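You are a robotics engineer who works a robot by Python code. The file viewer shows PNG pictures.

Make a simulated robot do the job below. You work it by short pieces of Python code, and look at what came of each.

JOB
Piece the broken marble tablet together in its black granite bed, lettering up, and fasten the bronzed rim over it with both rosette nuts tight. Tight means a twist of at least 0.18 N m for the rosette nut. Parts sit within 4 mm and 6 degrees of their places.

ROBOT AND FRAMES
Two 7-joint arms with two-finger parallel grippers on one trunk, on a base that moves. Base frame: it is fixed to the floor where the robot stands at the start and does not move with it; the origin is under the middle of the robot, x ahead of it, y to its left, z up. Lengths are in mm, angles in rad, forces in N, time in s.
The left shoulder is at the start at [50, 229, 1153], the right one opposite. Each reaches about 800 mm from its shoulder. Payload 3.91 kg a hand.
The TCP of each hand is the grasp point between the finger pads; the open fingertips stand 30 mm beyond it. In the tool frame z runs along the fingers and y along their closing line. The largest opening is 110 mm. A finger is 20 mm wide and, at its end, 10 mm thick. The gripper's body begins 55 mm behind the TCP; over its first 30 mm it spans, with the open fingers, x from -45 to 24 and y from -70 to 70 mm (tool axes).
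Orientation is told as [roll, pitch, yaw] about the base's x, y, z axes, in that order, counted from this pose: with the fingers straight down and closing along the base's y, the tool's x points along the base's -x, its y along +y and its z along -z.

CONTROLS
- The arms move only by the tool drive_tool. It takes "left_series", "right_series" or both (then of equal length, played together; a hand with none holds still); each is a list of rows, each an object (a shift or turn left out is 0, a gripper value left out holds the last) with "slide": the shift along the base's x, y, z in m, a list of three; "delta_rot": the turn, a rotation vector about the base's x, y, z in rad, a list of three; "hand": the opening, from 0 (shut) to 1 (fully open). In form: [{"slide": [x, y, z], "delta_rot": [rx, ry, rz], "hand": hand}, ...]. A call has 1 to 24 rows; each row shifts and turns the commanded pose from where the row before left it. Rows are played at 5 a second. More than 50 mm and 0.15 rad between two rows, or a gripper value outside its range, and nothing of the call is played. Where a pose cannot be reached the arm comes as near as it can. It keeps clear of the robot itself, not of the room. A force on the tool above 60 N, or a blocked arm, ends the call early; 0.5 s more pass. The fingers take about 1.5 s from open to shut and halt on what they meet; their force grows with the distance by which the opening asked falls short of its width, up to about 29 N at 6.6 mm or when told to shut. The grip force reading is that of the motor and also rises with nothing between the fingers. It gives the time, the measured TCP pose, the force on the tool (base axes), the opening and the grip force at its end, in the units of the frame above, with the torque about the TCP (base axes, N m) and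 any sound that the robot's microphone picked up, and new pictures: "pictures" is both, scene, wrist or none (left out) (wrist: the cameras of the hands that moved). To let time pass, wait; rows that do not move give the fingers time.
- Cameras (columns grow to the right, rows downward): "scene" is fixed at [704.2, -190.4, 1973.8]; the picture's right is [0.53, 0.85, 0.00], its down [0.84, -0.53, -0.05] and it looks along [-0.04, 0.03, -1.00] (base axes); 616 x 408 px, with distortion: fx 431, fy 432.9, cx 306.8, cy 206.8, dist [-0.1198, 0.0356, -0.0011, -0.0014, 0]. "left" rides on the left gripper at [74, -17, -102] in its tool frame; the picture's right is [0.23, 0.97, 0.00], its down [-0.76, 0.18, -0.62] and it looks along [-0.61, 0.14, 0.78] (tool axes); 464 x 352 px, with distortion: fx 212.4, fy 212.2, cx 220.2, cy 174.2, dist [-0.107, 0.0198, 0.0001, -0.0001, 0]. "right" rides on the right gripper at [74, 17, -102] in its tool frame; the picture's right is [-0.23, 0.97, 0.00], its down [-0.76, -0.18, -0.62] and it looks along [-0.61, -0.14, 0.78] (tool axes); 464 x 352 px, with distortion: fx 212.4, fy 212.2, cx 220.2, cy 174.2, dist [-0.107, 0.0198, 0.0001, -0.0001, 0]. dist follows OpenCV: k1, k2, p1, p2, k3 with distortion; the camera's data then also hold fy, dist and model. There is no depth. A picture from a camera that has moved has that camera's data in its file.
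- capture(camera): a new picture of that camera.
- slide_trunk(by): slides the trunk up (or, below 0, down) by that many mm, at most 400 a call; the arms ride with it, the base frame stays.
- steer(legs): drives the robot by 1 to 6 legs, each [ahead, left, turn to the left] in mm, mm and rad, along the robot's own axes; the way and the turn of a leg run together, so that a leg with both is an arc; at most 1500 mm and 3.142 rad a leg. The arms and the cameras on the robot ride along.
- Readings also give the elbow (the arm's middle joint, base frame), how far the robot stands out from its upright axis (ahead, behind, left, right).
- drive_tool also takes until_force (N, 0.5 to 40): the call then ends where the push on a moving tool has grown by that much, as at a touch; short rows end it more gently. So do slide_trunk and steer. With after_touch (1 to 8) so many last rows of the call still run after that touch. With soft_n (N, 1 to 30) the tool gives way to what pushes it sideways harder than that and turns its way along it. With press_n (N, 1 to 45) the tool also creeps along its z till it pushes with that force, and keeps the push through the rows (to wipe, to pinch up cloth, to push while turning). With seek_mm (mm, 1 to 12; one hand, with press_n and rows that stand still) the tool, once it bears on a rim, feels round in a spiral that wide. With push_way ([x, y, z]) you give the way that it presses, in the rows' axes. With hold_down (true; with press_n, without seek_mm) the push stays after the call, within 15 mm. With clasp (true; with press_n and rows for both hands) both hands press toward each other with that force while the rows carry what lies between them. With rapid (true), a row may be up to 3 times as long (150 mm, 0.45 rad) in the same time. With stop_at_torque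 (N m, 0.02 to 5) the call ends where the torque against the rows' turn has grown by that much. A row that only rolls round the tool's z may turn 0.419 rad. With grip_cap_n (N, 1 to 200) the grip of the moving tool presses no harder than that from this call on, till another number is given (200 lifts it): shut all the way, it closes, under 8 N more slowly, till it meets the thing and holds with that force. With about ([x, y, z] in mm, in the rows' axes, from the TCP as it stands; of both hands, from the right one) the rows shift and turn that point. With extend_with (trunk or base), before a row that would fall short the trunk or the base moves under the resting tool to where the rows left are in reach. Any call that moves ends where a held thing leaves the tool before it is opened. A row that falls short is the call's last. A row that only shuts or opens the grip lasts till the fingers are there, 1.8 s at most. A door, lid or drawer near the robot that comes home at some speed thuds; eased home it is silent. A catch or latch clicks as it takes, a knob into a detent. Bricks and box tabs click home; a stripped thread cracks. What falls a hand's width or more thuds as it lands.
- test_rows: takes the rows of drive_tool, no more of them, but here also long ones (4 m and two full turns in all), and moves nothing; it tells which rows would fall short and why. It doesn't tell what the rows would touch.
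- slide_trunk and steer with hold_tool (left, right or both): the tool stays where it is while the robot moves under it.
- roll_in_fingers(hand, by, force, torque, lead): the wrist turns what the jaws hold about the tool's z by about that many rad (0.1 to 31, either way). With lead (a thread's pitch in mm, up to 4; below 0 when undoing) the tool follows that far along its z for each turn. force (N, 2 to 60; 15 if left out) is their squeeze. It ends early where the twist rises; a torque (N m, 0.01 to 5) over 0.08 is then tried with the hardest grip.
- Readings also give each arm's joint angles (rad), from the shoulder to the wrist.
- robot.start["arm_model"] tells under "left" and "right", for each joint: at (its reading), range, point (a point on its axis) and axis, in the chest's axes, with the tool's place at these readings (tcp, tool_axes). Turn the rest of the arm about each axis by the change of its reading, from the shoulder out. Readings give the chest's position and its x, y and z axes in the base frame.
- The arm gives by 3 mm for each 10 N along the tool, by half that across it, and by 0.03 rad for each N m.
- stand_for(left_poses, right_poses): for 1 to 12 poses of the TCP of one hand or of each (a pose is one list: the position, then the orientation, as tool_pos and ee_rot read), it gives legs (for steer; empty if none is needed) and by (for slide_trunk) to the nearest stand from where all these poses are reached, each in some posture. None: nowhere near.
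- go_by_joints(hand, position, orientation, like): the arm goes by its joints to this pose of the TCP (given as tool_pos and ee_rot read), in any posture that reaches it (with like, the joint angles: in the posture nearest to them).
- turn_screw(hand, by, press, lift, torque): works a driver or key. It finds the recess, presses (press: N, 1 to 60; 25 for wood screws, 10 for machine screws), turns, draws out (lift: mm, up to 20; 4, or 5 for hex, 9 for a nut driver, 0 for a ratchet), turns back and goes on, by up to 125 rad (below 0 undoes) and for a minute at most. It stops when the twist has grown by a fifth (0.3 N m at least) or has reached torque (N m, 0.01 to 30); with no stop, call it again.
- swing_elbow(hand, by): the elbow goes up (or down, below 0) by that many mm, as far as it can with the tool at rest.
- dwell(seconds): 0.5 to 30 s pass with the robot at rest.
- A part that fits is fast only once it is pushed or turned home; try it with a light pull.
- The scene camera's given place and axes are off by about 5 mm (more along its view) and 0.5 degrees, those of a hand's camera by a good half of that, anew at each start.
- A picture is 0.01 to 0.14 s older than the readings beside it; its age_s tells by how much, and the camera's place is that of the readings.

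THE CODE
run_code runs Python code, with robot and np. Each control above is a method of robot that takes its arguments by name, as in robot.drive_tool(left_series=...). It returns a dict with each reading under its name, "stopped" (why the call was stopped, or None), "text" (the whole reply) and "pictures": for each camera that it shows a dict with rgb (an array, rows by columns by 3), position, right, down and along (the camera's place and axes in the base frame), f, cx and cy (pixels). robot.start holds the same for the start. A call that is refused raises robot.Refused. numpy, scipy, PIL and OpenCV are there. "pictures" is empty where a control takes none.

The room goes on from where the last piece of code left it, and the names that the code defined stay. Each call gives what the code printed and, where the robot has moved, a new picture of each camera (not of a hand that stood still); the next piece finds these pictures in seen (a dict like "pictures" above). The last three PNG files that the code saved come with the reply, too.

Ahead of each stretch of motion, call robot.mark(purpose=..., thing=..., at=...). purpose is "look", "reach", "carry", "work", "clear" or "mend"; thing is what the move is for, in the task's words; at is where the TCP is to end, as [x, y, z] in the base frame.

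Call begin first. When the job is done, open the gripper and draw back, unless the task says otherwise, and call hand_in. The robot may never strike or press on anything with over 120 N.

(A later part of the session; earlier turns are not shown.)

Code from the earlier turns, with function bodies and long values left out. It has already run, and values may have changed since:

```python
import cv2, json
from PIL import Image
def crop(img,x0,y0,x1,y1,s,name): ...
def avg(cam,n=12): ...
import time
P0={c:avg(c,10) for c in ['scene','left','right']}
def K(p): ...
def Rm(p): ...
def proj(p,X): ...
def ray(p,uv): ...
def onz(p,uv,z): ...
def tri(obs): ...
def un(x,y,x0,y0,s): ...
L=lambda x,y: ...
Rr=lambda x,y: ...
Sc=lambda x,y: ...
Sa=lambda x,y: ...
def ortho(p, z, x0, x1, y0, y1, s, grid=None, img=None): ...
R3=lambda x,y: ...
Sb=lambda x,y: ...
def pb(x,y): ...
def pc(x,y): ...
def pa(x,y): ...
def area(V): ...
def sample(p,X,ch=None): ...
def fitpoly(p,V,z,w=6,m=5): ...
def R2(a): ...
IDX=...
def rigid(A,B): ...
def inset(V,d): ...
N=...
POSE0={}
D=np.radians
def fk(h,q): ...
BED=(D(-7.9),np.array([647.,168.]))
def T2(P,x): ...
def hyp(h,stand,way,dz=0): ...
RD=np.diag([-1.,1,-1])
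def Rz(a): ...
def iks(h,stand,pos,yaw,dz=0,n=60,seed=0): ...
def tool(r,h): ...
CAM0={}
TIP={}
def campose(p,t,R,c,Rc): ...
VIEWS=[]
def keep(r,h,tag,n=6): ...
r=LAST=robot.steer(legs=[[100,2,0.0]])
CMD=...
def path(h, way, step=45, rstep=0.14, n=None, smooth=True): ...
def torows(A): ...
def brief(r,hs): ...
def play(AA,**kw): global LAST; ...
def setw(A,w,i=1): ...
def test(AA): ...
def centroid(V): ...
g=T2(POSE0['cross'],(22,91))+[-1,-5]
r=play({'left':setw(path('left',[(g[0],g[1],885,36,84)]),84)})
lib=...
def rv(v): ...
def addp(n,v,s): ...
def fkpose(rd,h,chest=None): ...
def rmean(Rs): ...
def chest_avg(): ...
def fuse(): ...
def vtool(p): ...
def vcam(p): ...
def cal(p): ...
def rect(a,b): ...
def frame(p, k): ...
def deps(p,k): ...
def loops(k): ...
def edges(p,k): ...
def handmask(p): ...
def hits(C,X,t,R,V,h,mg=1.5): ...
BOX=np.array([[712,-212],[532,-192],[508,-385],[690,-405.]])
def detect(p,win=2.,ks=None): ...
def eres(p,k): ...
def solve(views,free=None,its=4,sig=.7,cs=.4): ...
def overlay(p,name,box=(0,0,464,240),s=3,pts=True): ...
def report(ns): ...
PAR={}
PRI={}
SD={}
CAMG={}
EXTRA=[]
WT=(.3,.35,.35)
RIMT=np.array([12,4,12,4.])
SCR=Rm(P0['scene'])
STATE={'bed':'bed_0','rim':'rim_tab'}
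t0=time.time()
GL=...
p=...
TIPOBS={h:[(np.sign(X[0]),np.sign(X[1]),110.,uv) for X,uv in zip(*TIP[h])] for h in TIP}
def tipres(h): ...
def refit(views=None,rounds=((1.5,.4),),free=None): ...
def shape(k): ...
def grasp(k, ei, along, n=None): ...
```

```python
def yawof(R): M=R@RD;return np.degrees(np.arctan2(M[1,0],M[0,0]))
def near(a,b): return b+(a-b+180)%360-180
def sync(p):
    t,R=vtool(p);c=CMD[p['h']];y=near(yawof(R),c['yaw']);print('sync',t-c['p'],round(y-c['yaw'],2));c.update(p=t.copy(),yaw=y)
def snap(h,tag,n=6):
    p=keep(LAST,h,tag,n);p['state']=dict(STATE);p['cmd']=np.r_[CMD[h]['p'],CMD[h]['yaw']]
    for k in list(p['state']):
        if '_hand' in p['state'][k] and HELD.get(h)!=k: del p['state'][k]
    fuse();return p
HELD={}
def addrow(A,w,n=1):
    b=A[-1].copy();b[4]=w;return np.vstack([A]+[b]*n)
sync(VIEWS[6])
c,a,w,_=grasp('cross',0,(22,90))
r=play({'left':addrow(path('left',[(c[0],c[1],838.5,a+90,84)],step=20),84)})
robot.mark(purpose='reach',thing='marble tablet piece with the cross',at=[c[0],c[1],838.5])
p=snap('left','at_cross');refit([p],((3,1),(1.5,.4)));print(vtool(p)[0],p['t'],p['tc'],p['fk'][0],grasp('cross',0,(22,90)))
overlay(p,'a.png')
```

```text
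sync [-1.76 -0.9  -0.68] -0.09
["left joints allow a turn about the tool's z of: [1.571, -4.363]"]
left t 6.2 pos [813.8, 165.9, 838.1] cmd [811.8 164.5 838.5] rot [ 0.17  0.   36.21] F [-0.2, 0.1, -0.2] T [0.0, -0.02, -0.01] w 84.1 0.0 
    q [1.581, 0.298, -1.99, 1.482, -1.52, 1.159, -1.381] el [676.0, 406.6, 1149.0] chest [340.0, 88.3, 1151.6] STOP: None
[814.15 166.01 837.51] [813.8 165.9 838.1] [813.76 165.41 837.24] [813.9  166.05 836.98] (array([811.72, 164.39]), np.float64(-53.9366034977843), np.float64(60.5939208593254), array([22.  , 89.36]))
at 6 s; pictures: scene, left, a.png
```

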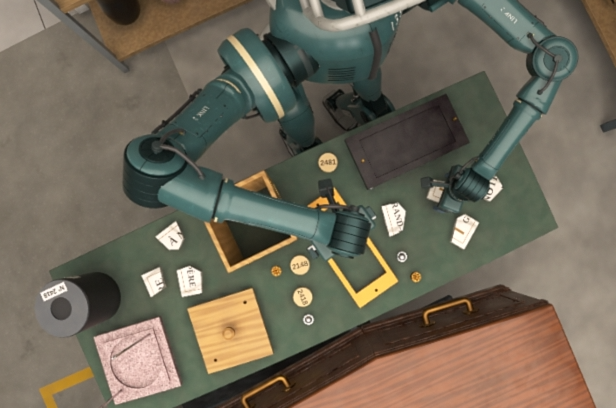

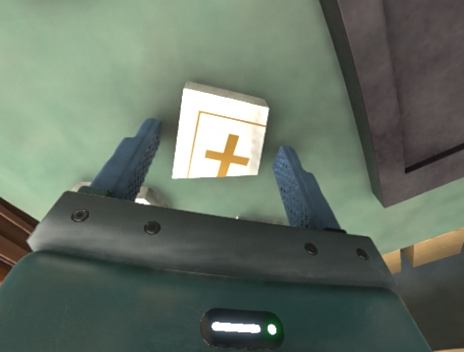

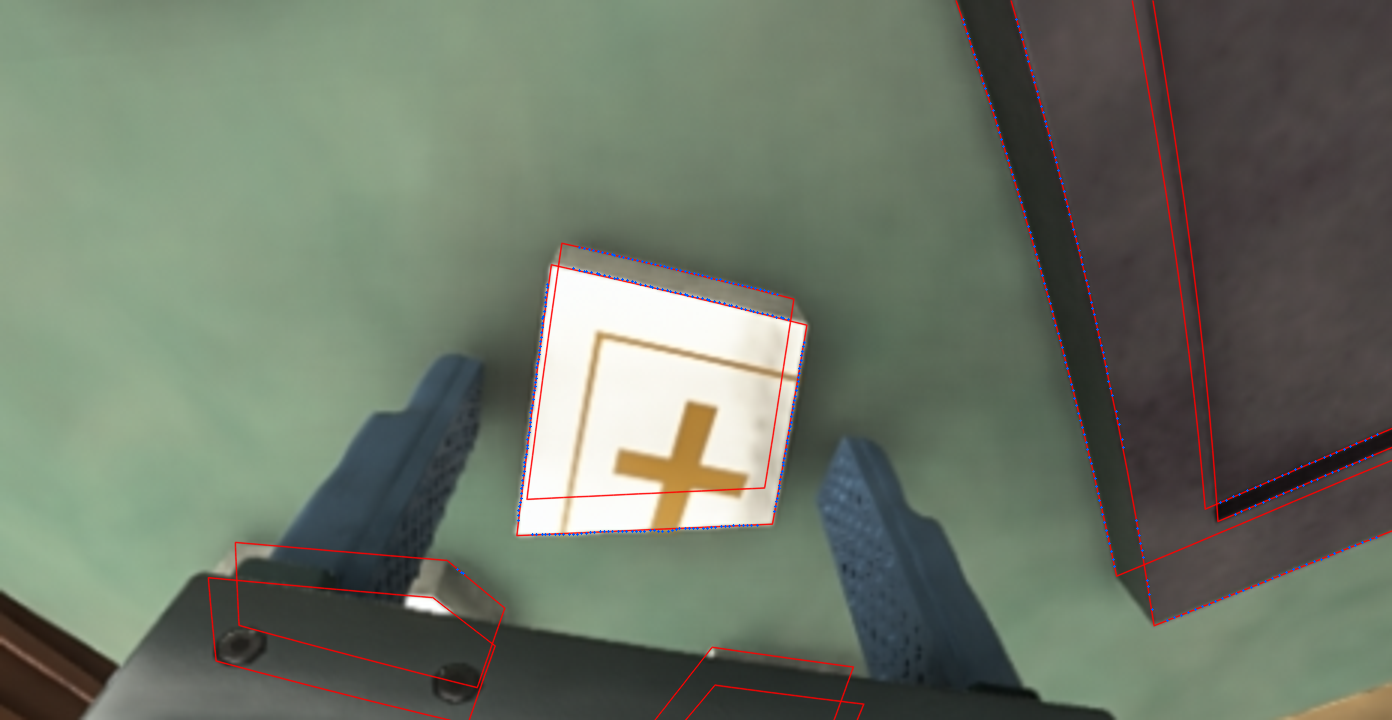

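```python
def here(h): c=CMD[h];return np.array([np.r_[c['p'],c['yaw'],c['w']]])
def take(h,k,tag=''):
    p0=[v for v in VIEWS if v['h']==h][-1];t,R=vtool(p0);to,Rr_=frame(dict(p0,state=STATE),k);M=R@RD
    n=k+'_hand'+tag;Rl=M.T@Rr_;addp(n,np.r_[M.T@(to-t),np.arctan2(Rl[1,0],Rl[0,0]),-Rl[1,2],Rl[0,2]],[5,5,.7,.1,.01,.01]);STATE[k]=n;HELD[h]=k;return n
r=play({'left':addrow(here('left'),0)})
n=take('left','cross');print(PAR[n])
p=snap('left','grip_cross');refit([p],((5,2),(3,1),(1.5,.4)),free=[n,p['id']]);report([n]);print(vtool(p)[0])
overlay(p,'a.png')
```

```text
["left joints allow a turn about the tool's z of: [1.571, -4.363]"]
left t 7.3 pos [814.0, 166.0, 838.5] cmd [811.8 164.5 838.5] rot [ 0.17  0.   36.21] F [-0.8, 0.3, -0.3] T [0.05, -0.05, -0.02] w 60.4 29.0 
    q [1.581, 0.298, -1.99, 1.482, -1.52, 1.161, -1.382] el [681.3, 402.7, 1150.5] chest [340.1, 88.2, 1151.6] STOP: None
[ 19.53  89.32 -22.08   3.14  -0.    -0.  ]
cross_hand [19.342, 88.915, -22.362, 3.136, 0.001, 0.002] +- [0.38, 0.187, 0.487, 0.004, 0.006, 0.004]
[814.25 166.08 837.73]
at 7 s; pictures: scene, left, a.png
```

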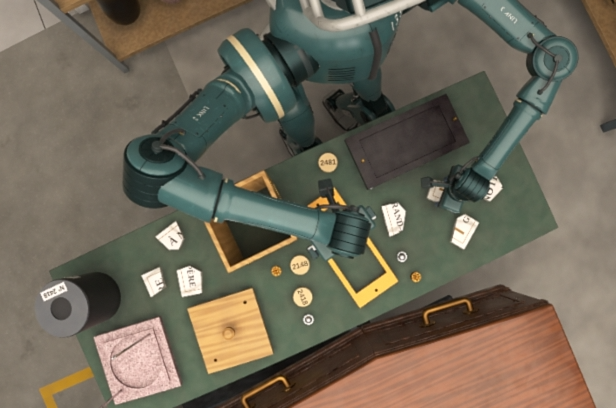

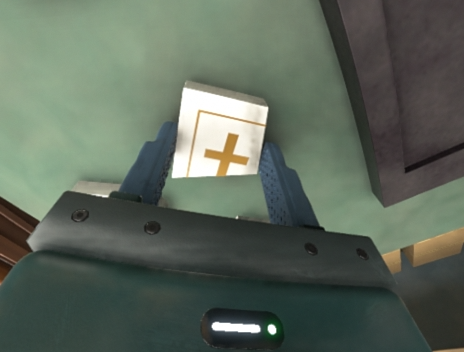

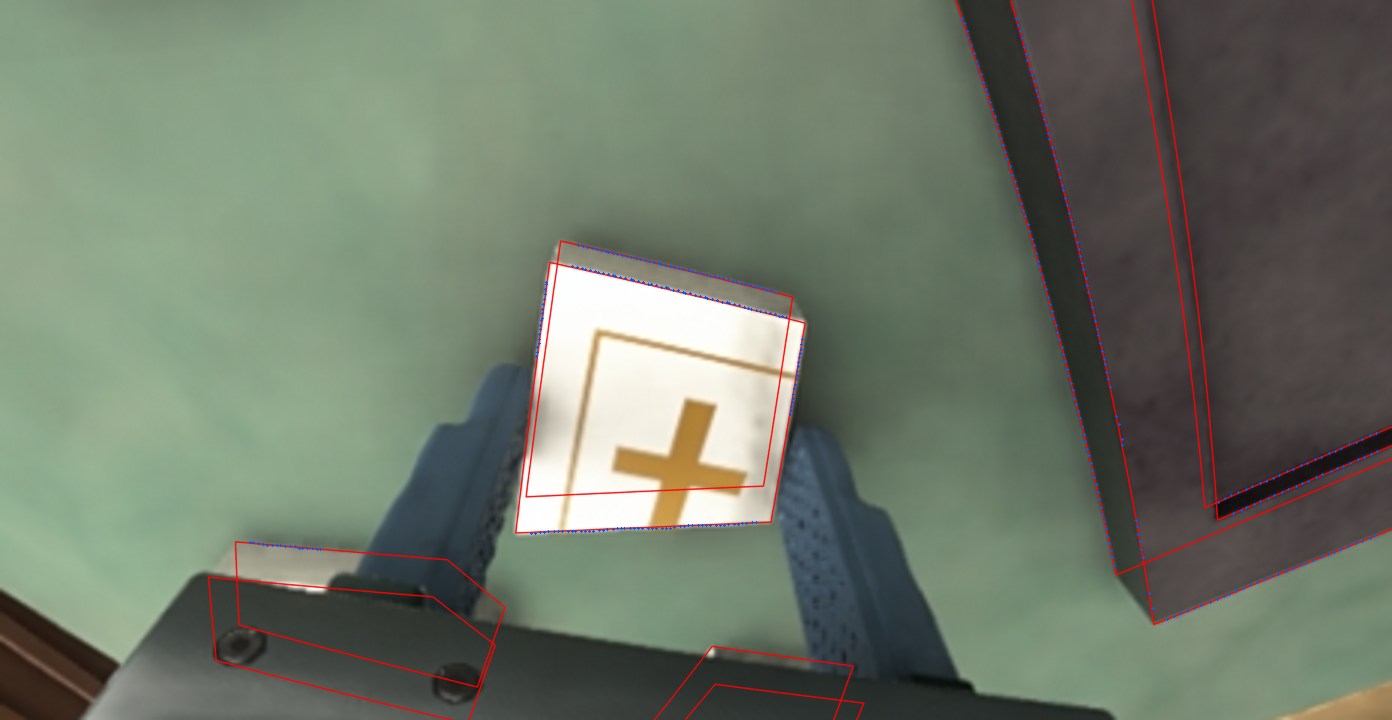

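```python
def goal(k,rel=(0,0,0)):
    # TCP pose that sets held k at rel=(angle,dx,dy) in the bed frame
    b=PAR[STATE['bed']];v=PAR[STATE[k]];a=b[0]+rel[0];o=b[1:3]+R2(b[0])@np.array(rel[1:3],float)
    Rl=rv([v[4],v[5],0])@Rz(v[3]);c=np.r_[centroid(shape(k)),-PAR['th'][0]];ch=v[:3]+Rl@c
    y=a-v[3];xy=o+R2(a)@c[:2]-R2(y)@ch[:2]
    return np.r_[xy,PAR['zbed'][0]-PAR['dep'][0]-ch[2],np.degrees(y)]
def inbed(p,k,z=None):
    t,R=frame(p,k);tb,Rb=frame(p,'bed');V=shape(k)
    return (np.c_[V,np.full(len(V),-PAR['th'][0] if z is None else z)]@R.T+t-tb)@Rb
g=goal('cross',(0,-3,-2));g[3]=near(g[3],172);print(g)
c=CMD['left']['p']
A=path('left',[(c[0],c[1],890,40,0),(g[0]+8,g[1]-5,890,g[3]-5,0),(g[0],g[1],g[2]+13,g[3],0)],step=30);test({'left':A})
robot.mark(purpose='carry',thing='marble tablet piece with the cross',at=list(g[:3]))
r=play({'left':A})
p=snap('left','over_cross');refit([p],((6,2),(3,1),(1.5,.4)));refit();report(GL+['cross_hand',p['id']]);print(vtool(p)[0],inbed(p,'cross'))
overlay(p,'a.png')
```

```text
[672.32 242.94 854.16 172.69]
left 19 every row is in reach
["left joints allow a turn about the tool's z of: [2.094, -4.189]", 'stopped in row 5 (left hand): the held thing left the tool; the commanded pose is now the measured one']
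left t 8.6 pos [795.3, 176.9, 890.0] cmd [795.3 176.9 890. ] rot [-0.17 -0.17 59.24] F [-0.2, -0.3, 0.2] T [-0.01, 0.02, 0.0] w 16.9 0.0 
    q [1.716, 0.372, -1.99, 1.649, -1.459, 1.199, -0.922] el [667.6, 428.4, 1189.1] chest [340.2, 88.2, 1151.3] STOP: stopped in row 5 (left hand): the held thing left the tool; the commanded pose is now the measured one
cam_left [76.336, -17.219, -102.083, -0.001, 0.001, -0.003] +- [0.351, 0.19, 0.523, 0.001, 0.001, 0.001]
cam_right [73.999, 18.551, -101.256, 0.002, 0.004, 0.003] +- [0.43, 0.274, 0.613, 0.001, 0.001, 0.001]
cam_scene [-0.826, 0.507, -4.099, 0.009, -0.001, 0.001] +- [3.864, 3.076, 1.685, 0.003, 0.003, 0.001]
bias_left [0.251, 0.331, 0.371] +- [0.097, 0.11, 0.116]
bias_right [0.238, 0.298, 0.26] +- [0.106, 0.108, 0.108]
bias_scene [0.167, 0.1, 0.209] +- [0.102, 0.25, 0.105]
ztab [799.986] +- [0.58]
th [15.627] +- [0.246]
zbed [821.393] +- [0.566]
dep [5.248] +- [0.109]
zrim [813.275] +- [0.731]
bed_s [74.875, 154.876, 55.669, 120.896] +- [0.087, 0.146, 0.156, 0.16]
rim_s [62.745, 151.901, 50.994, 115.628] +- [0.24, 0.299, 0.362, 0.268]
bed_0 [-0.133, 645.243, 158.776] +- [0.001, 0.282, 0.262]
rim_tab [1.608, 799.133, -135.37] +- [0.001, 0.462, 0.303]
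cross_hand [19.301, 88.96, -22.324, 3.137, 0.001, 0.002] +- [1.707, 0.89, 0.568, 0.017, 0.007, 0.004]
v10 [-0.489, 0.118, 0.113, 0.0, 0.0, -0.0] +- [0.197, 0.23, 0.188, 0.001, 0.001, 0.001]
[794.29 176.05 889.53] [[159.08  -8.84  30.1 ]
 [186.38  54.69  30.17]
 [122.17  62.17  30.11]
 [111.63  11.75  30.06]]
at 9 s; pictures: scene, left, a.png
```

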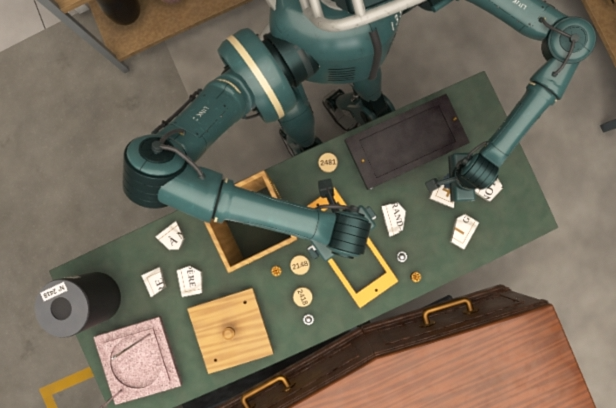

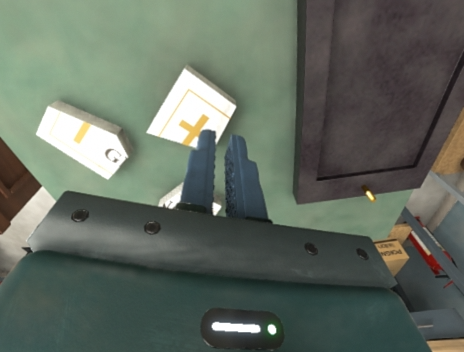

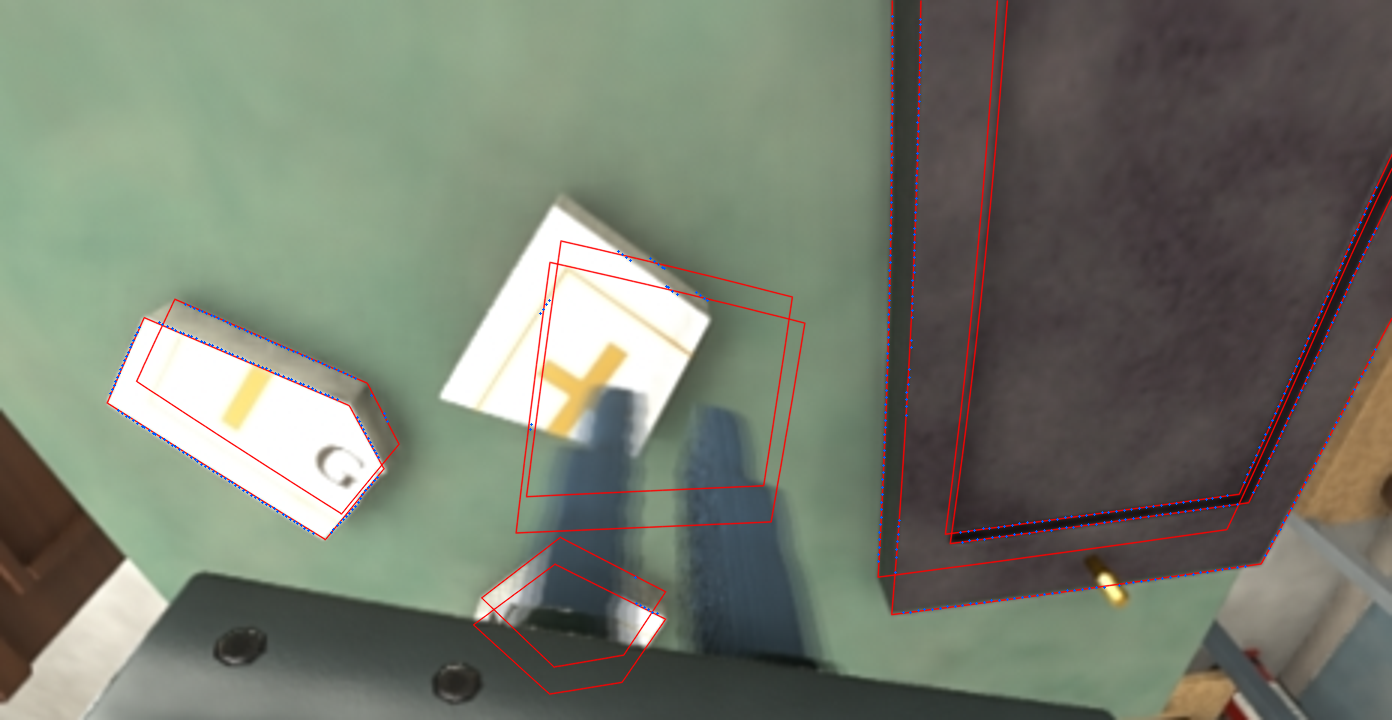

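```python
def drop(h,k,name,v=None):
    addp(name,v,[.2,20,20]);STATE[k]=name;HELD.pop(h,None)
drop('left','cross','cross_tab2',PAR['cross_tab'])
p=VIEWS[-1];p['state']=dict(STATE);p['w']=20
refit([p],((8,3),(5,2),(3,1),(1.5,.4)),free=['cross_tab2',p['id']]);refit()
t,R=frame(VIEWS[-2],'cross');cc=centroid(shape('cross'))
print('gripped',(R@np.r_[cc,0]+t),np.degrees(np.arctan2(R[1,0],R[0,0])))
t,R=frame(p,'cross');print('now',(R@np.r_[cc,0]+t),np.degrees(np.arctan2(R[1,0],R[0,0])))
print(LAST['text'])
q=avg('left',6)
crop(q['rgb'],170,110,280,225,9,'a.png')
crop(VIEWS[-2]['rgb'],110,70,330,225,6,'b.png')
overlay(p,'c.png')
```

```text
gripped [811.87 160.22 815.29] -144.05601991564524
now [817.74 167.24 815.61] -144.40498092976082
t: 8.6
left_tool_pos: [795.3, 176.9, 890.0]
left_ee_rot: [-0.003, -0.003, 1.034]
left_contact_force: [-0.2, -0.3, 0.2]
left_ft_torque: [-0.01, 0.02, 0.0]
left_grip_width: 16.9
left_grasp_force: 0.0
left_joint angles: [1.716, 0.372, -1.99, 1.649, -1.459, 1.199, -0.922]
left_elbow: [667.6, 428.4, 1189.1]
right_tool_pos: [740.7, -145.9, 1117.9]
right_ee_rot: [0.0, -0.001, 0.043]
right_contact_force: [-0.4, 0.4, -0.4]
right_ft_torque: [-0.01, 0.02, -0.01]
right_grip_width: 109.9
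right_grasp_force: 0.1
right_joint angles: [-0.389, 2.4, 0.581, 1.96, -0.85, 1.333, -2.436]
right_elbow: [512.9, -334.5, 1365.3]
left joints allow a turn about the tool's z of: [2.094, -4.189]
trunk travel left (down, up): [-372.0, 131.0]
robot x, y, heading: [337.8, 89.5, 0.046]
stands out: [517.0, 295.0, 392.0, 504.0]
chest position: [340.2, 88.2, 1151.3]
chest axes: [[0.9991, 0.0436, -0.0001], [-0.0436, 0.9991, 0.0], [0.0001, 0.0, 1.0]]
stopped in row 5 (left hand): the held thing left the tool; the commanded pose is now the measured one
at 9 s; pictures: a.png, b.png, c.png
```

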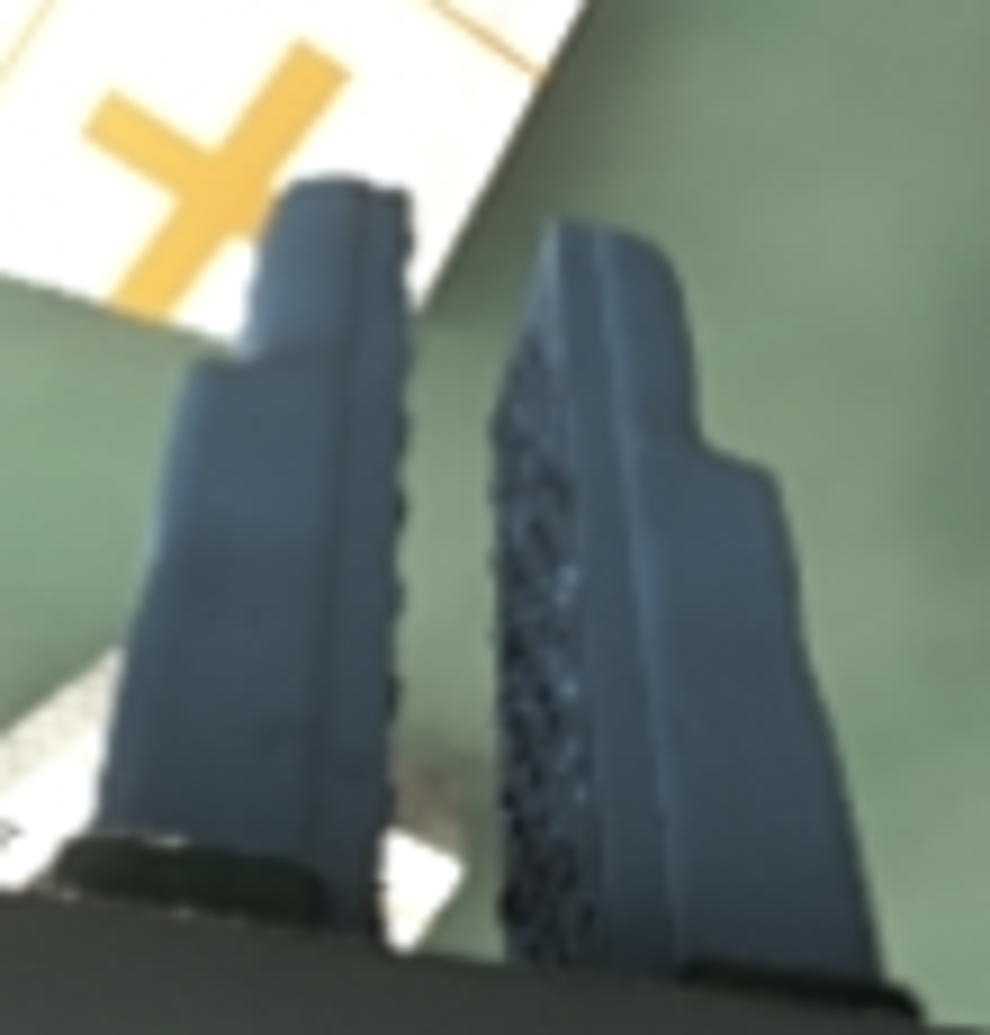

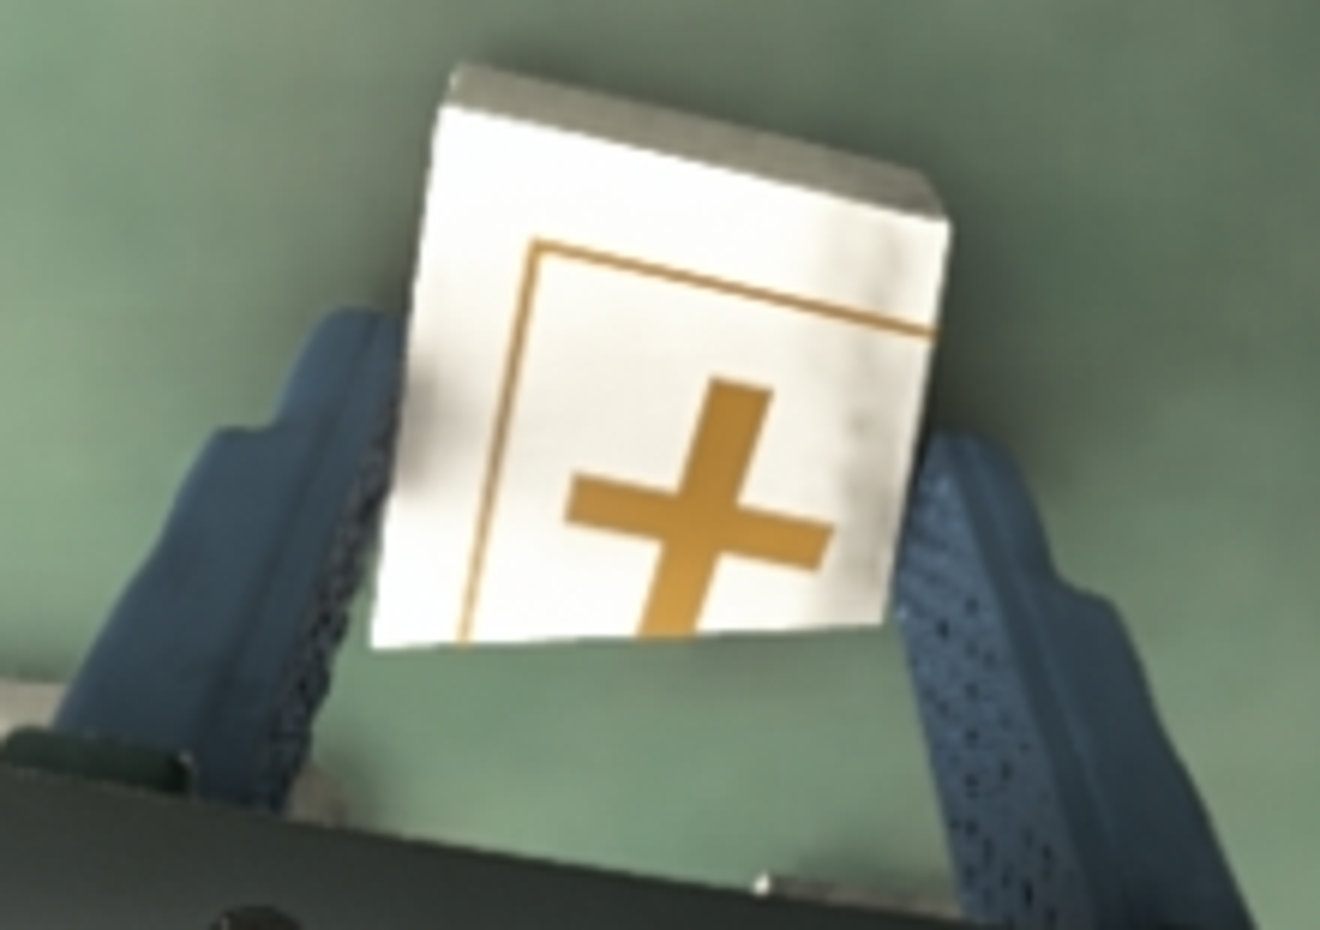

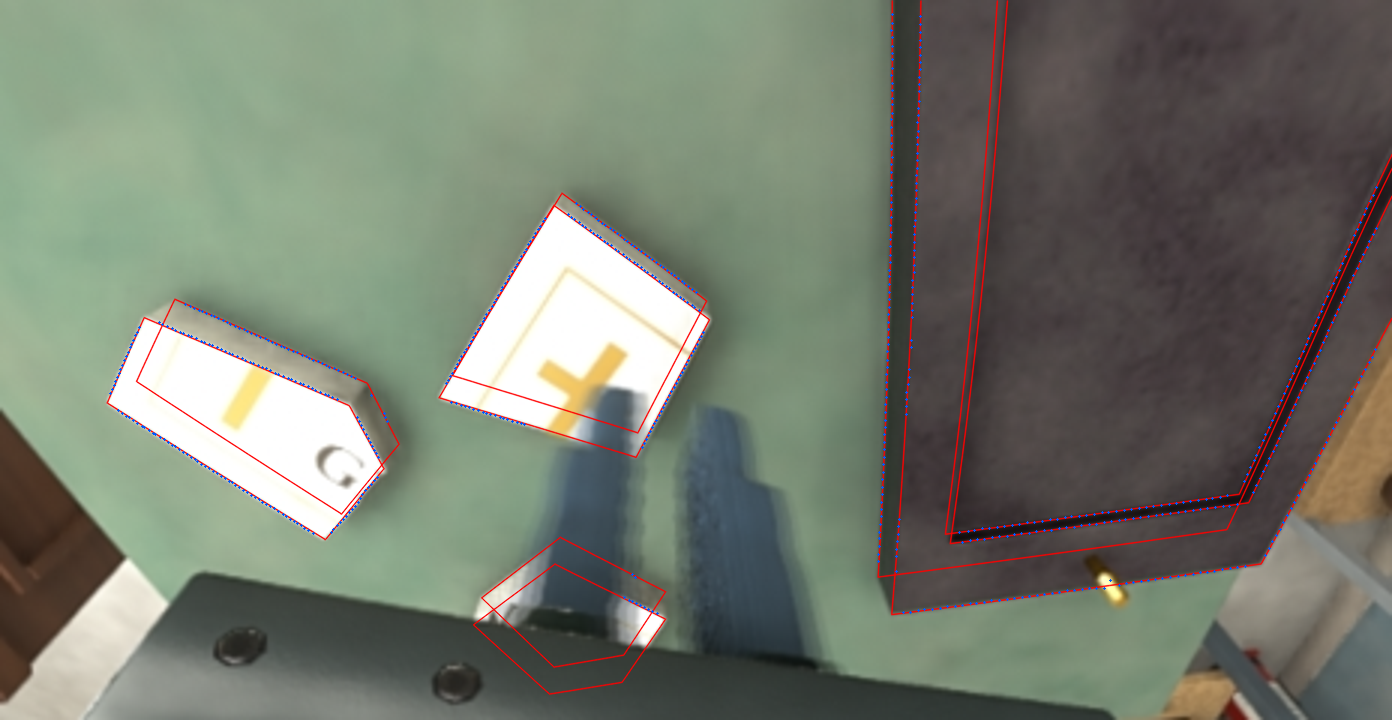

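```python
print(centroid(shape('cross')))
c,a,w,cl=grasp('cross',0,(centroid(shape('cross'))[0]+8.3,90));print(c,a,w)
sync(VIEWS[-1]);CMD['left']['w']=0
robot.mark(purpose='mend',thing='marble tablet piece with the cross',at=[c[0],c[1],834.5])
A=setw(path('left',[(c[0],c[1],868,a+90,78)],n=6),78)
def ext(A,way,**kw):
    CMD['tmp']=dict(p=A[-1,:3],yaw=A[-1,3],w=A[-1,4]);return np.vstack([A,path('tmp',way,**kw)[1:]])
A=addrow(ext(A,[(c[0],c[1],834.5,a+90,78)],n=3),78)
r=play({'left':A})
p=snap('left','at_cross2');refit([p],((3,1),(1.5,.4)))
def intool(p,k,X=None):
    t,R=frame(p,k);tt,Rt=vtool(p);V=shape(k) if X is None else np.atleast_2d(X);return (np.c_[V,np.zeros(len(V))]@R.T+t-tt)@(Rt@RD)
print(vtool(p)[0],intool(p,'cross'),intool(p,'cross',centroid(shape('cross'))))
```

```text
[24.36 92.44]
[809.83 164.04] -54.365309850410796 58.36916771307697
sync [-1.02 -0.83 -0.48] 0.03
["left joints allow a turn about the tool's z of: [1.571, -4.363]"]
left t 11.0 pos [812.4, 165.5, 835.7] cmd [809.8 164.  834.5] rot [ 0.11  0.   35.92] F [0.8, 0.1, 0.1] T [0.01, -0.03, 0.0] w 78.3 0.0 
    q [1.585, 0.293, -2.0, 1.492, -1.524, 1.148, -1.372] el [679.4, 405.6, 1149.5] chest [340.1, 88.3, 1151.3] STOP: None
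[811.53 164.21 835.25] [[-24.47 -28.25 -19.42]
 [ 44.69 -28.57 -19.55]
 [ 26.39  33.43 -19.53]
 [-24.14  23.44 -19.43]] [[  6.85  -1.23 -19.48]]
at 11 s; pictures: scene, left
```

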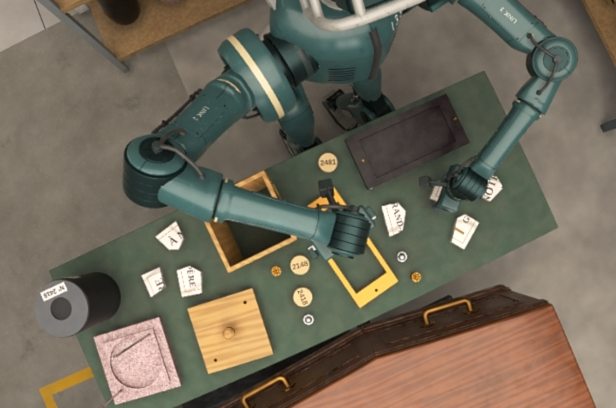

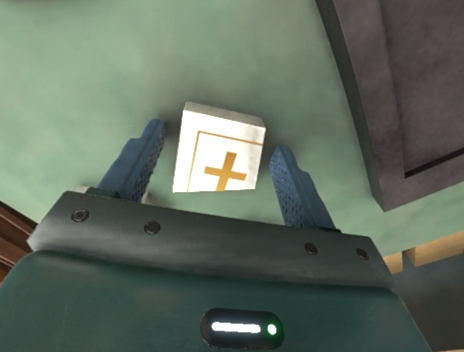

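```python
A=here('left');b=A[0].copy();b[:2]+=R2(D(b[3]))@[-1.6,0.5];b[2]-=.7
A=addrow(np.vstack([A,b]),0)
r=play({'left':A})
n=take('left','cross','2');PAR[n][:3]+=[1.6,-.5,.7];PRI[n]=(PAR[n].copy(),np.array([5,5,1.5,.1,.1,.1]))
c=CMD['left']['p']
r=play({'left':path('left',[(c[0],c[1],c[2]+8,CMD['left']['yaw'],0)],n=2)})
p=snap('left','lift_cross2');refit([p],((6,2),(3,1),(1.5,.4)),free=[n,p['id']]);report([n]);print(vtool(p)[0],intool(p,'cross'),intool(p,'cross',centroid(shape('cross'))))
overlay(p,'a.png')
```

```text
["left joints allow a turn about the tool's z of: [1.571, -4.363]"]
left t 12.2 pos [809.5, 163.0, 833.8] cmd [808.2 163.5 833.8] rot [ 0.   -0.29 35.81] F [-0.9, 0.1, -0.3] T [0.03, 0.02, -0.01] w 57.6 29.0 
    q [1.583, 0.295, -2.004, 1.503, -1.529, 1.145, -1.363] el [681.3, 405.2, 1149.6] chest [340.1, 88.2, 1151.3] STOP: None
["left joints allow a turn about the tool's z of: [1.571, -4.363]"]
left t 13.0 pos [809.0, 162.7, 842.4] cmd [808.2 163.5 841.8] rot [ 0.   -0.17 35.81] F [0.8, 1.4, -1.8] T [0.0, 0.0, -0.03] w 57.6 29.0 
    q [1.597, 0.3, -1.995, 1.513, -1.52, 1.157, -1.363] el [678.4, 405.1, 1153.2] chest [340.2, 88.3, 1151.3] STOP: None
cross_hand2 [33.577, 90.018, -18.408, 3.135, -0.008, 0.007] +- [0.658, 0.385, 0.96, 0.007, 0.011, 0.006]
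[808.91 163.34 841.8 ] [[-22.81 -29.19 -17.06]
 [ 46.35 -29.66 -17.54]
 [ 28.18  32.38 -17.91]
 [-22.37  22.5  -17.48]] [[  8.57  -2.24 -17.49]]
at 13 s; pictures: scene, left, a.png
```

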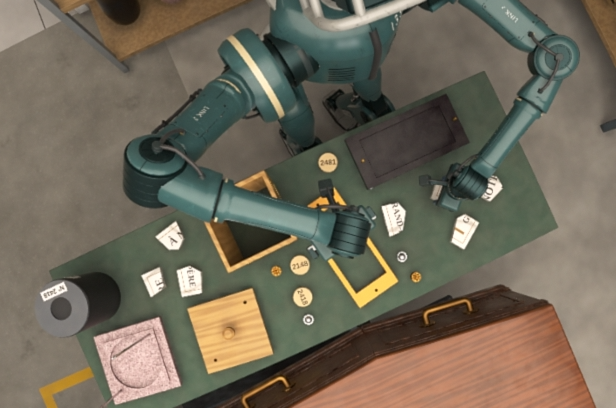

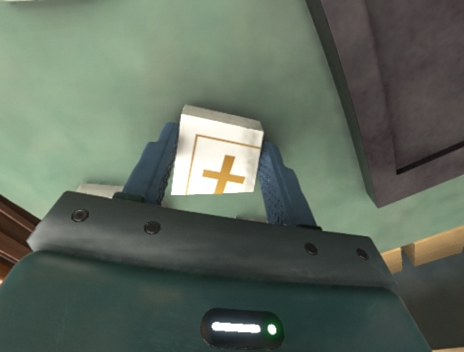

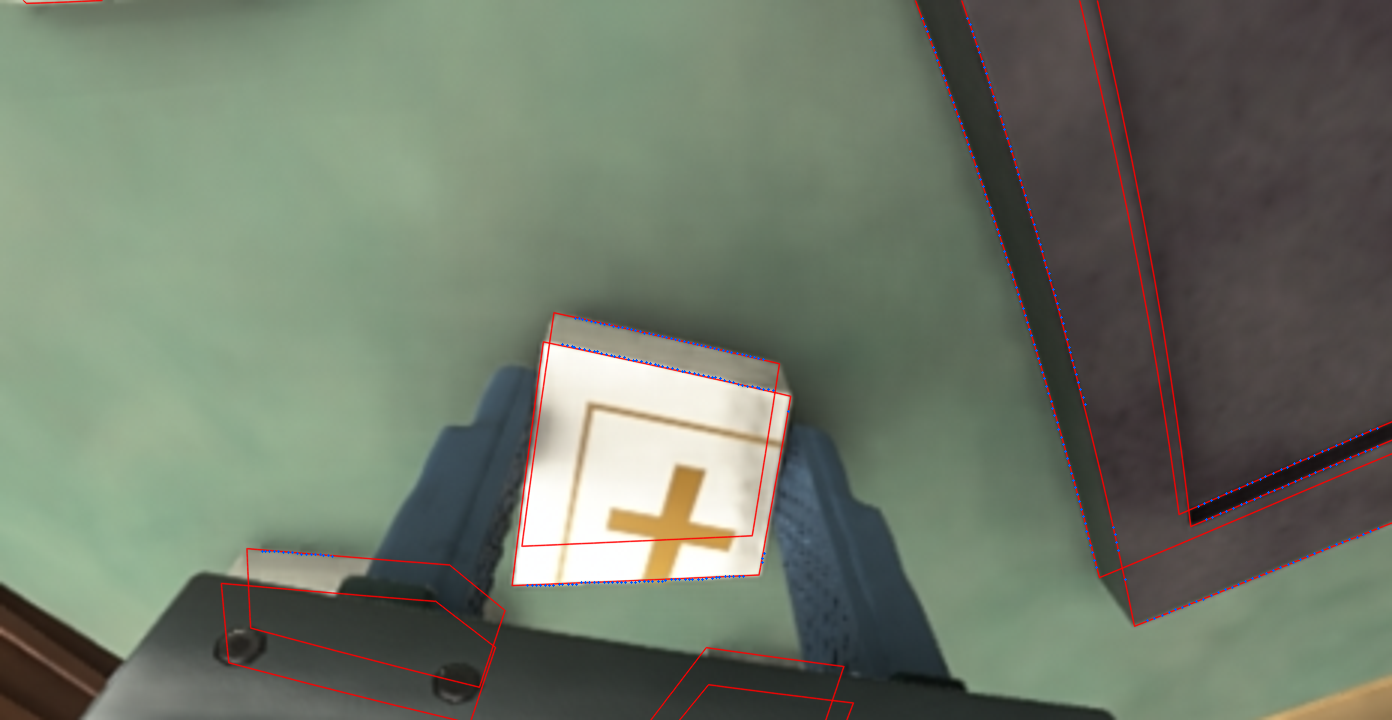

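```python
g=goal('cross',(0,-2,-2));g[3]=near(g[3],172);print(g)
c=CMD['left']['p']
A=path('left',[(c[0],c[1],884,40,0),(g[0]+3,g[1]-4,884,g[3]-2,0),(g[0],g[1],g[2]+11,g[3],0)],step=22);test({'left':A})
robot.mark(purpose='carry',thing='marble tablet piece with the cross',at=list(g[:3]))
r=play({'left':A})
def rehold(h,k,tag):
    n=k+'_hand'+tag;addp(n,PAR[STATE[k]],[2,2,1,.05,.03,.03]);STATE[k]=n;return n
if not r['stopped']:
    n=rehold('left','cross','3')
    p=snap('left','over_cross');refit([p],((6,2),(3,1),(1.5,.4)));refit();report(GL+[n,p['id']]);print(vtool(p)[0],inbed(p,'cross'),intool(p,'cross'))
    overlay(p,'a.png')
```

```text
[687.56 242.04 849.45 172.77]
left 19 every row is in reach
["left joints allow a turn about the tool's z of: [4.189, -1.745]"]
left t 17.3 pos [686.7, 242.4, 860.5] cmd [687.6 242.  860.5] rot [  0.    -0.34 172.8 ] F [0.2, -0.2, -1.2] T [0.0, -0.02, -0.03] w 57.6 29.4 
    q [1.756, 0.637, -2.15, 2.117, -1.684, 1.096, 1.293] el [629.0, 500.6, 1191.4] chest [341.8, 89.0, 1153.1] STOP: None
cam_left [76.203, -17.132, -101.829, -0.001, 0.001, -0.003] +- [0.225, 0.173, 0.364, 0.001, 0.001, 0.001]
cam_right [73.829, 18.486, -101.038, 0.003, 0.003, 0.003] +- [0.36, 0.265, 0.496, 0.001, 0.001, 0.001]
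cam_scene [-1.698, 0.475, -3.336, 0.009, -0.0, 0.001] +- [3.837, 3.053, 1.595, 0.003, 0.003, 0.001]
bias_left [0.248, 0.348, 0.364] +- [0.094, 0.103, 0.118]
bias_right [0.241, 0.297, 0.276] +- [0.105, 0.104, 0.107]
bias_scene [0.202, 0.1, 0.266] +- [0.1, 0.25, 0.1]
ztab [799.583] +- [0.421]
th [15.746] +- [0.218]
zbed [821.112] +- [0.403]
dep [5.266] +- [0.085]
zrim [812.559] +- [0.568]
bed_s [74.918, 154.97, 55.728, 120.925] +- [0.084, 0.135, 0.151, 0.141]
rim_s [62.772, 152.021, 50.666, 115.757] +- [0.239, 0.299, 0.323, 0.266]
bed_0 [-0.133, 645.391, 159.29] +- [0.001, 0.181, 0.187]
rim_tab [1.608, 799.473, -135.026] +- [0.001, 0.405, 0.275]
cross_hand3 [33.562, 90.496, -18.435, 3.136, -0.003, 0.005] +- [1.246, 0.794, 0.82, 0.014, 0.01, 0.007]
v13 [-0.057, -0.561, 0.194, -0.0, 0.0, 0.001] +- [0.288, 0.252, 0.195, 0.001, 0.001, 0.001]
[687.36 241.93 860.06] [[ 52.91 116.49   5.25]
 [-16.33 116.29   5.33]
 [  2.44  54.36   5.13]
 [ 52.95  64.73   5.1 ]] [[-22.61 -28.81 -17.82]
 [ 46.63 -29.12 -18.13]
 [ 28.31  32.95 -18.24]
 [-22.28  22.95 -17.98]]
at 17 s; pictures: scene, left, a.png
```

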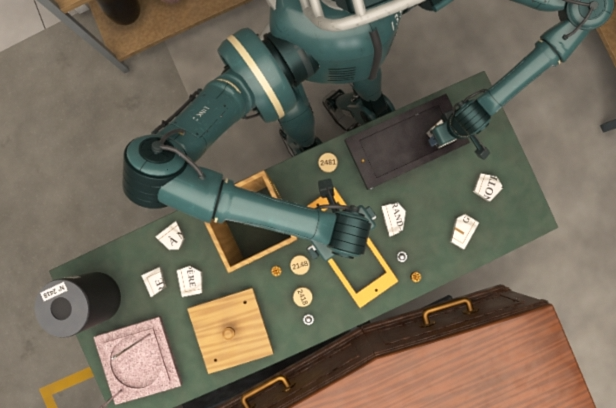

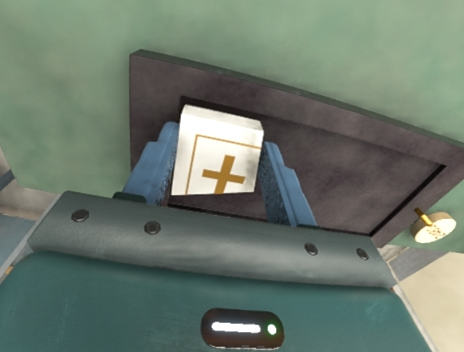

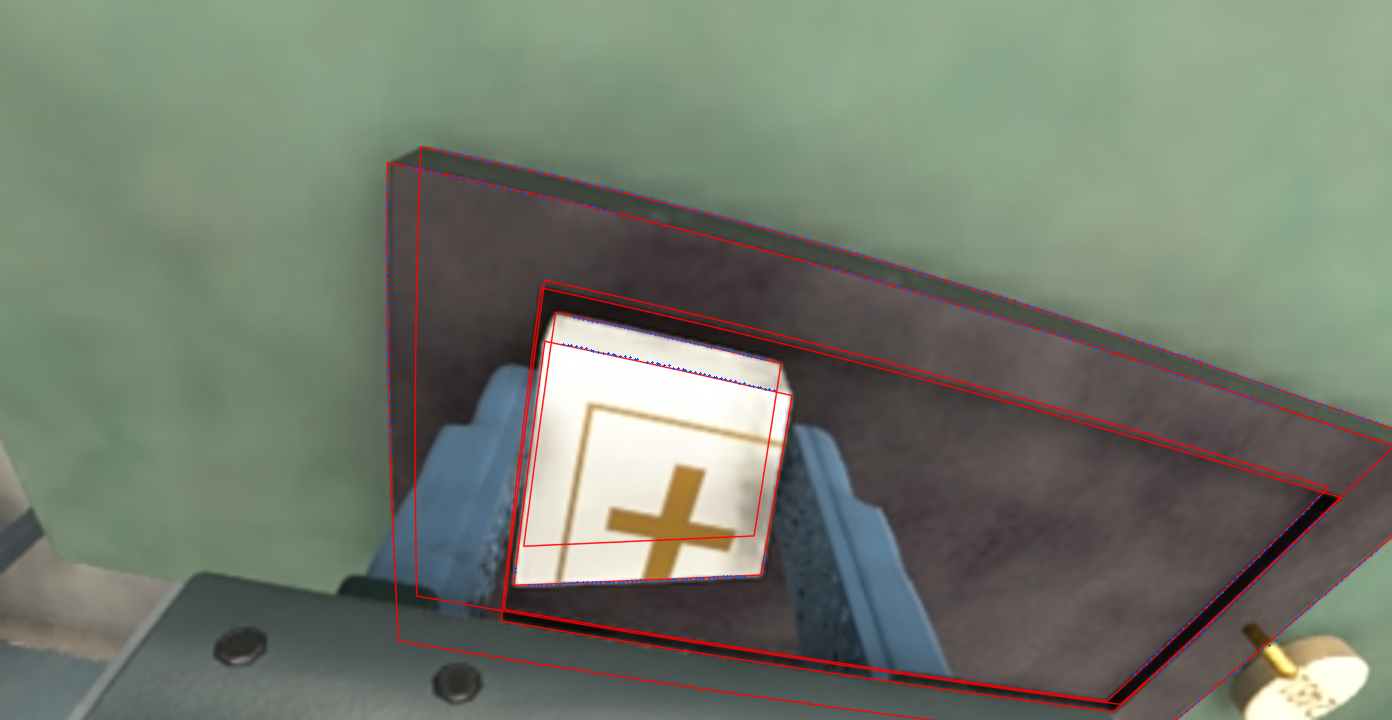

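```python
lib=lib.replace("def handmask(p):","def handmask(p,fing=True):").replace("    for s in (-1,1):\n        hull","    for s in ((-1,1) if fing else ()):\n        hull")
lib=lib.replace("m=handmask(p);H,W=m.shape;","m1=handmask(p);m0=handmask(p,False);H,W=m1.shape;")
lib=lib.replace("A,B=edges(p,k);t,R=frame(p,k);i0=0;O=[]","A,B=edges(p,k);t,R=frame(p,k);i0=0;O=[];btw=p['h']!='scene' and k in IDX and np.linalg.norm(intool(p,k,centroid(shape(k)))[0])<40;m=m0 if btw else m1")
lib=lib.replace("                    ok&=sw>2.6\n","""                    ok&=sw>2.6
                    if btw:
                        tt,Rt=vtool(p)
                        for sg in (-1,1): ok&=~hits(C,X,tt+Rt@[0,sg*(p['w']/2+12),-55],Rt@RD,rect(13,10.5),85,0)
""")
exec(lib)
refit([p],((3,1),(1.5,.4)));refit();print(inbed(p,'cross'),intool(p,'cross'),PAR['bed_s'])
Q=inbed(p,'cross');gx=PAR['bed_s'][2]-Q[:,0].max();gy=PAR['bed_s'][3]-Q[:,1].max();print(gx,gy)
def rel(h,steps,A=None):
    # steps in the bed's axes: (dx,dy,dz,dyaw)
    A=here(h) if A is None else A
    for s in steps:
        b=A[-1].copy();b[:2]+=R2(PAR[STATE['bed']][0])@np.array(s[:2],float);b[2]+=s[2];b[3]+=s[3] if len(s)>3 else 0;A=np.vstack([A,b])
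    return A
dz=PAR['zbed'][0]+31-vtool(p)[0][2]
r=play({'left':rel('left',[(gx-1.6,gy-1.6,dz/2),(0,0,dz/2),(1.8,1.8,0),(0,0,0),(0,0,0)])})
n=rehold('left','cross','4')
p=snap('left','in_cross');refit([p],((3,1),(1.5,.4)));report([n,p['id']]);print(vtool(p)[0],inbed(p,'cross'))
overlay(p,'a.png')
```

```text
[[ 52.43 116.4    4.28]
 [-16.78 116.16   4.85]
 [  2.02  54.3    4.69]
 [ 52.51  64.69   4.28]] [[-22.27 -28.77 -18.62]
 [ 46.94 -29.04 -18.46]
 [ 28.59  32.96 -18.52]
 [-21.97  22.94 -18.64]] [ 74.92 154.97  55.72 120.93]
3.2046567782520583 4.529733830803238
["left joints allow a turn about the tool's z of: [4.189, -1.745]"]
left t 18.4 pos [690.8, 246.3, 853.1] cmd [691.6 246.3 852.5] rot [  0.17  -0.29 172.57] F [-0.1, -2.6, -2.2] T [-0.03, 0.04, -0.02] w 57.6 28.7 
    q [1.74, 0.644, -2.159, 2.098, -1.696, 1.084, 1.271] el [628.4, 503.1, 1185.9] chest [341.7, 88.9, 1153.1] STOP: None
cross_hand4 [33.977, 90.641, -18.686, 3.139, 0.002, -0.006] +- [1.033, 0.696, 0.618, 0.011, 0.007, 0.004]
v14 [-0.295, -0.423, 0.019, -0.0, 0.0, 0.0] +- [0.223, 0.213, 0.187, 0.001, 0.001, 0.0]
[690.99 246.14 852.58] [[ 55.06 120.62  -3.74]
 [-14.18 120.62  -2.97]
 [  4.45  58.66  -2.92]
 [ 54.98  68.87  -3.53]]
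at 18 s; pictures: scene, left, a.png
```

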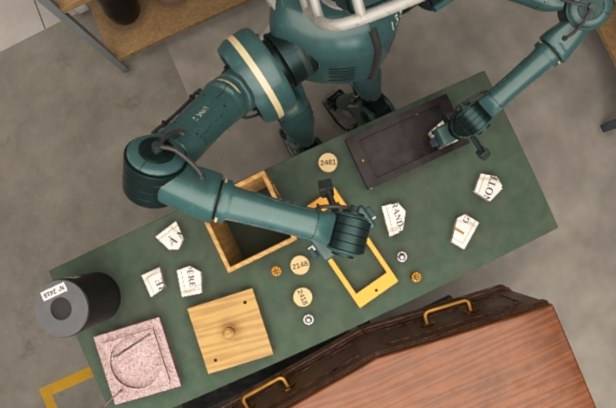

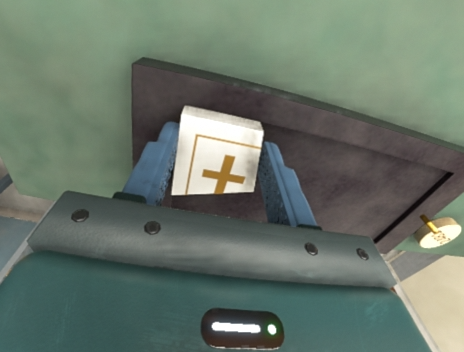

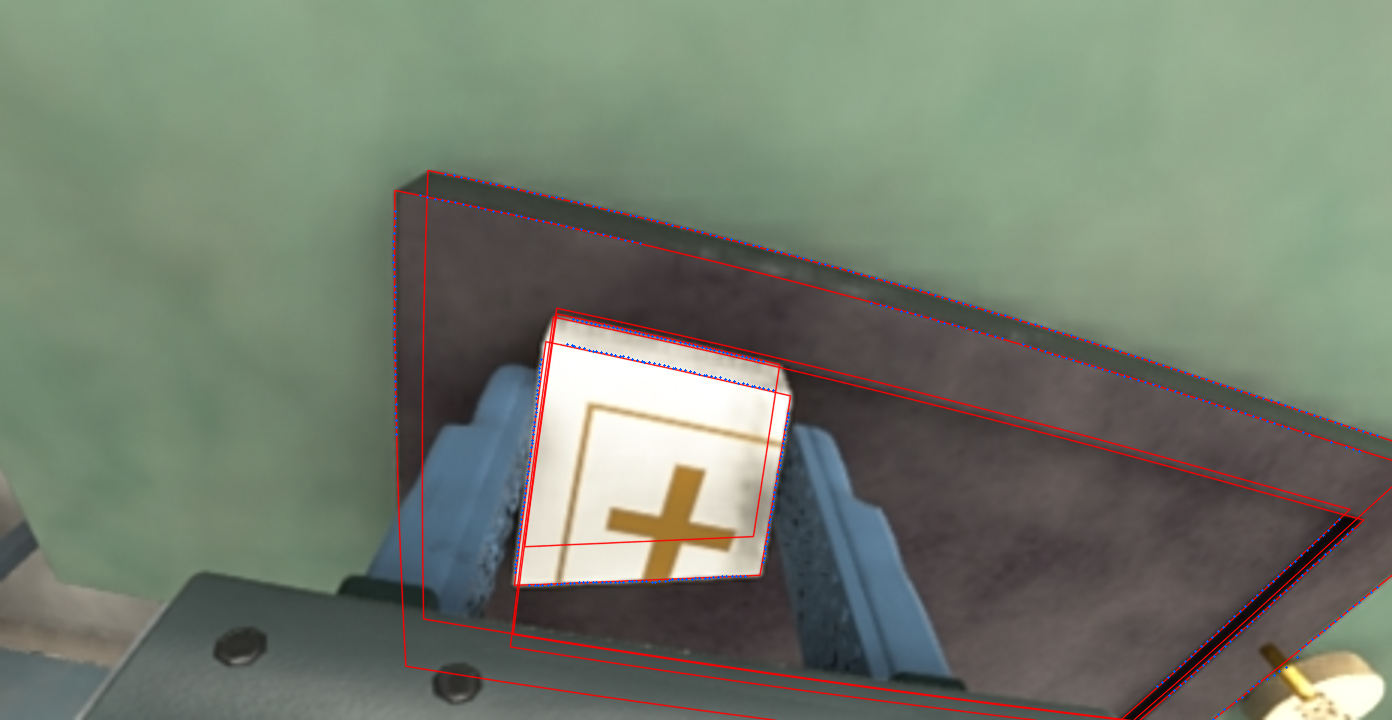

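```python
r=play({'left':rel('left',[(.7,-.1,-1.0),(0,0,0)])})
robot.mark(purpose='clear',thing='marble tablet piece with the cross',at=list(CMD['left']['p']+[0,0,35]))
r=play({'left':rel('left',[(0,0,15),(0,0,20)],addrow(here('left'),68))})
def placed(h,k,tag='',rel=(0,0,0)):
    b=PAR[STATE['bed']];drop(h,k,k+'_in'+tag,np.r_[b[0]+rel[0],b[1:3]+R2(b[0])@np.array(rel[1:],float)]);return STATE[k]
n=placed('left','cross')
p=snap('left','after_cross');refit([p],((4,2),(2,1)),free=[n,p['id']]);refit();report([n,p['id']]);print(inbed(p,'cross'))
overlay(p,'a.png')
def along(k,ei,X):
    V=shape(k);a,b=V[ei],V[(ei+1)%len(V)];t=(b-a)/np.linalg.norm(b-a);return (np.array(X)-a)@t,t
V=shape('NOTR');print(V,along('NOTR',0,V)[0],along('NOTR',0,centroid(V)))
```

```text
["left joints allow a turn about the tool's z of: [4.189, -1.745]"]
left t 18.9 pos [691.2, 244.9, 851.7] cmd [692.2 246.1 851.5] rot [  0.17  -0.29 172.46] F [-2.4, -1.8, -0.9] T [-0.02, 0.02, -0.06] w 57.6 28.2 
    q [1.737, 0.642, -2.159, 2.094, -1.696, 1.084, 1.269] el [631.0, 504.4, 1183.9] chest [341.4, 89.0, 1153.1] STOP: None
["left joints allow a turn about the tool's z of: [4.189, -1.745]"]
left t 20.2 pos [692.0, 246.4, 887.1] cmd [692.2 246.1 886.5] rot [  0.11  -0.34 172.98] F [0.4, -0.5, -0.3] T [-0.02, -0.01, -0.01] w 68.4 0.0 
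    q [1.805, 0.674, -2.11, 2.129, -1.613, 1.145, 1.248] el [621.1, 509.8, 1204.8] chest [341.7, 89.0, 1153.1] STOP: None
cross_in [-0.132, 646.063, 160.569] +- [0.012, 1.043, 0.757]
v15 [-0.133, -0.35, 0.178, 0.0, 0.0, 0.0] +- [0.194, 0.199, 0.166, 0.001, 0.001, 0.001]
[[ 55.7  120.65  -5.27]
 [-13.51 120.63  -5.27]
 [  5.12  58.68  -5.27]
 [ 55.65  68.91  -5.27]]
[[ 55.58  -4.69]
 [  5.73   5.86]
 [-16.72 -42.69]
 [ 10.58 -64.62]
 [ 55.66 -55.9 ]] [  0.    50.95  62.86  31.61 -10.68] (np.float64(26.29088985322683), array([-0.98,  0.21]))
at 20 s; pictures: scene, left, a.png
```

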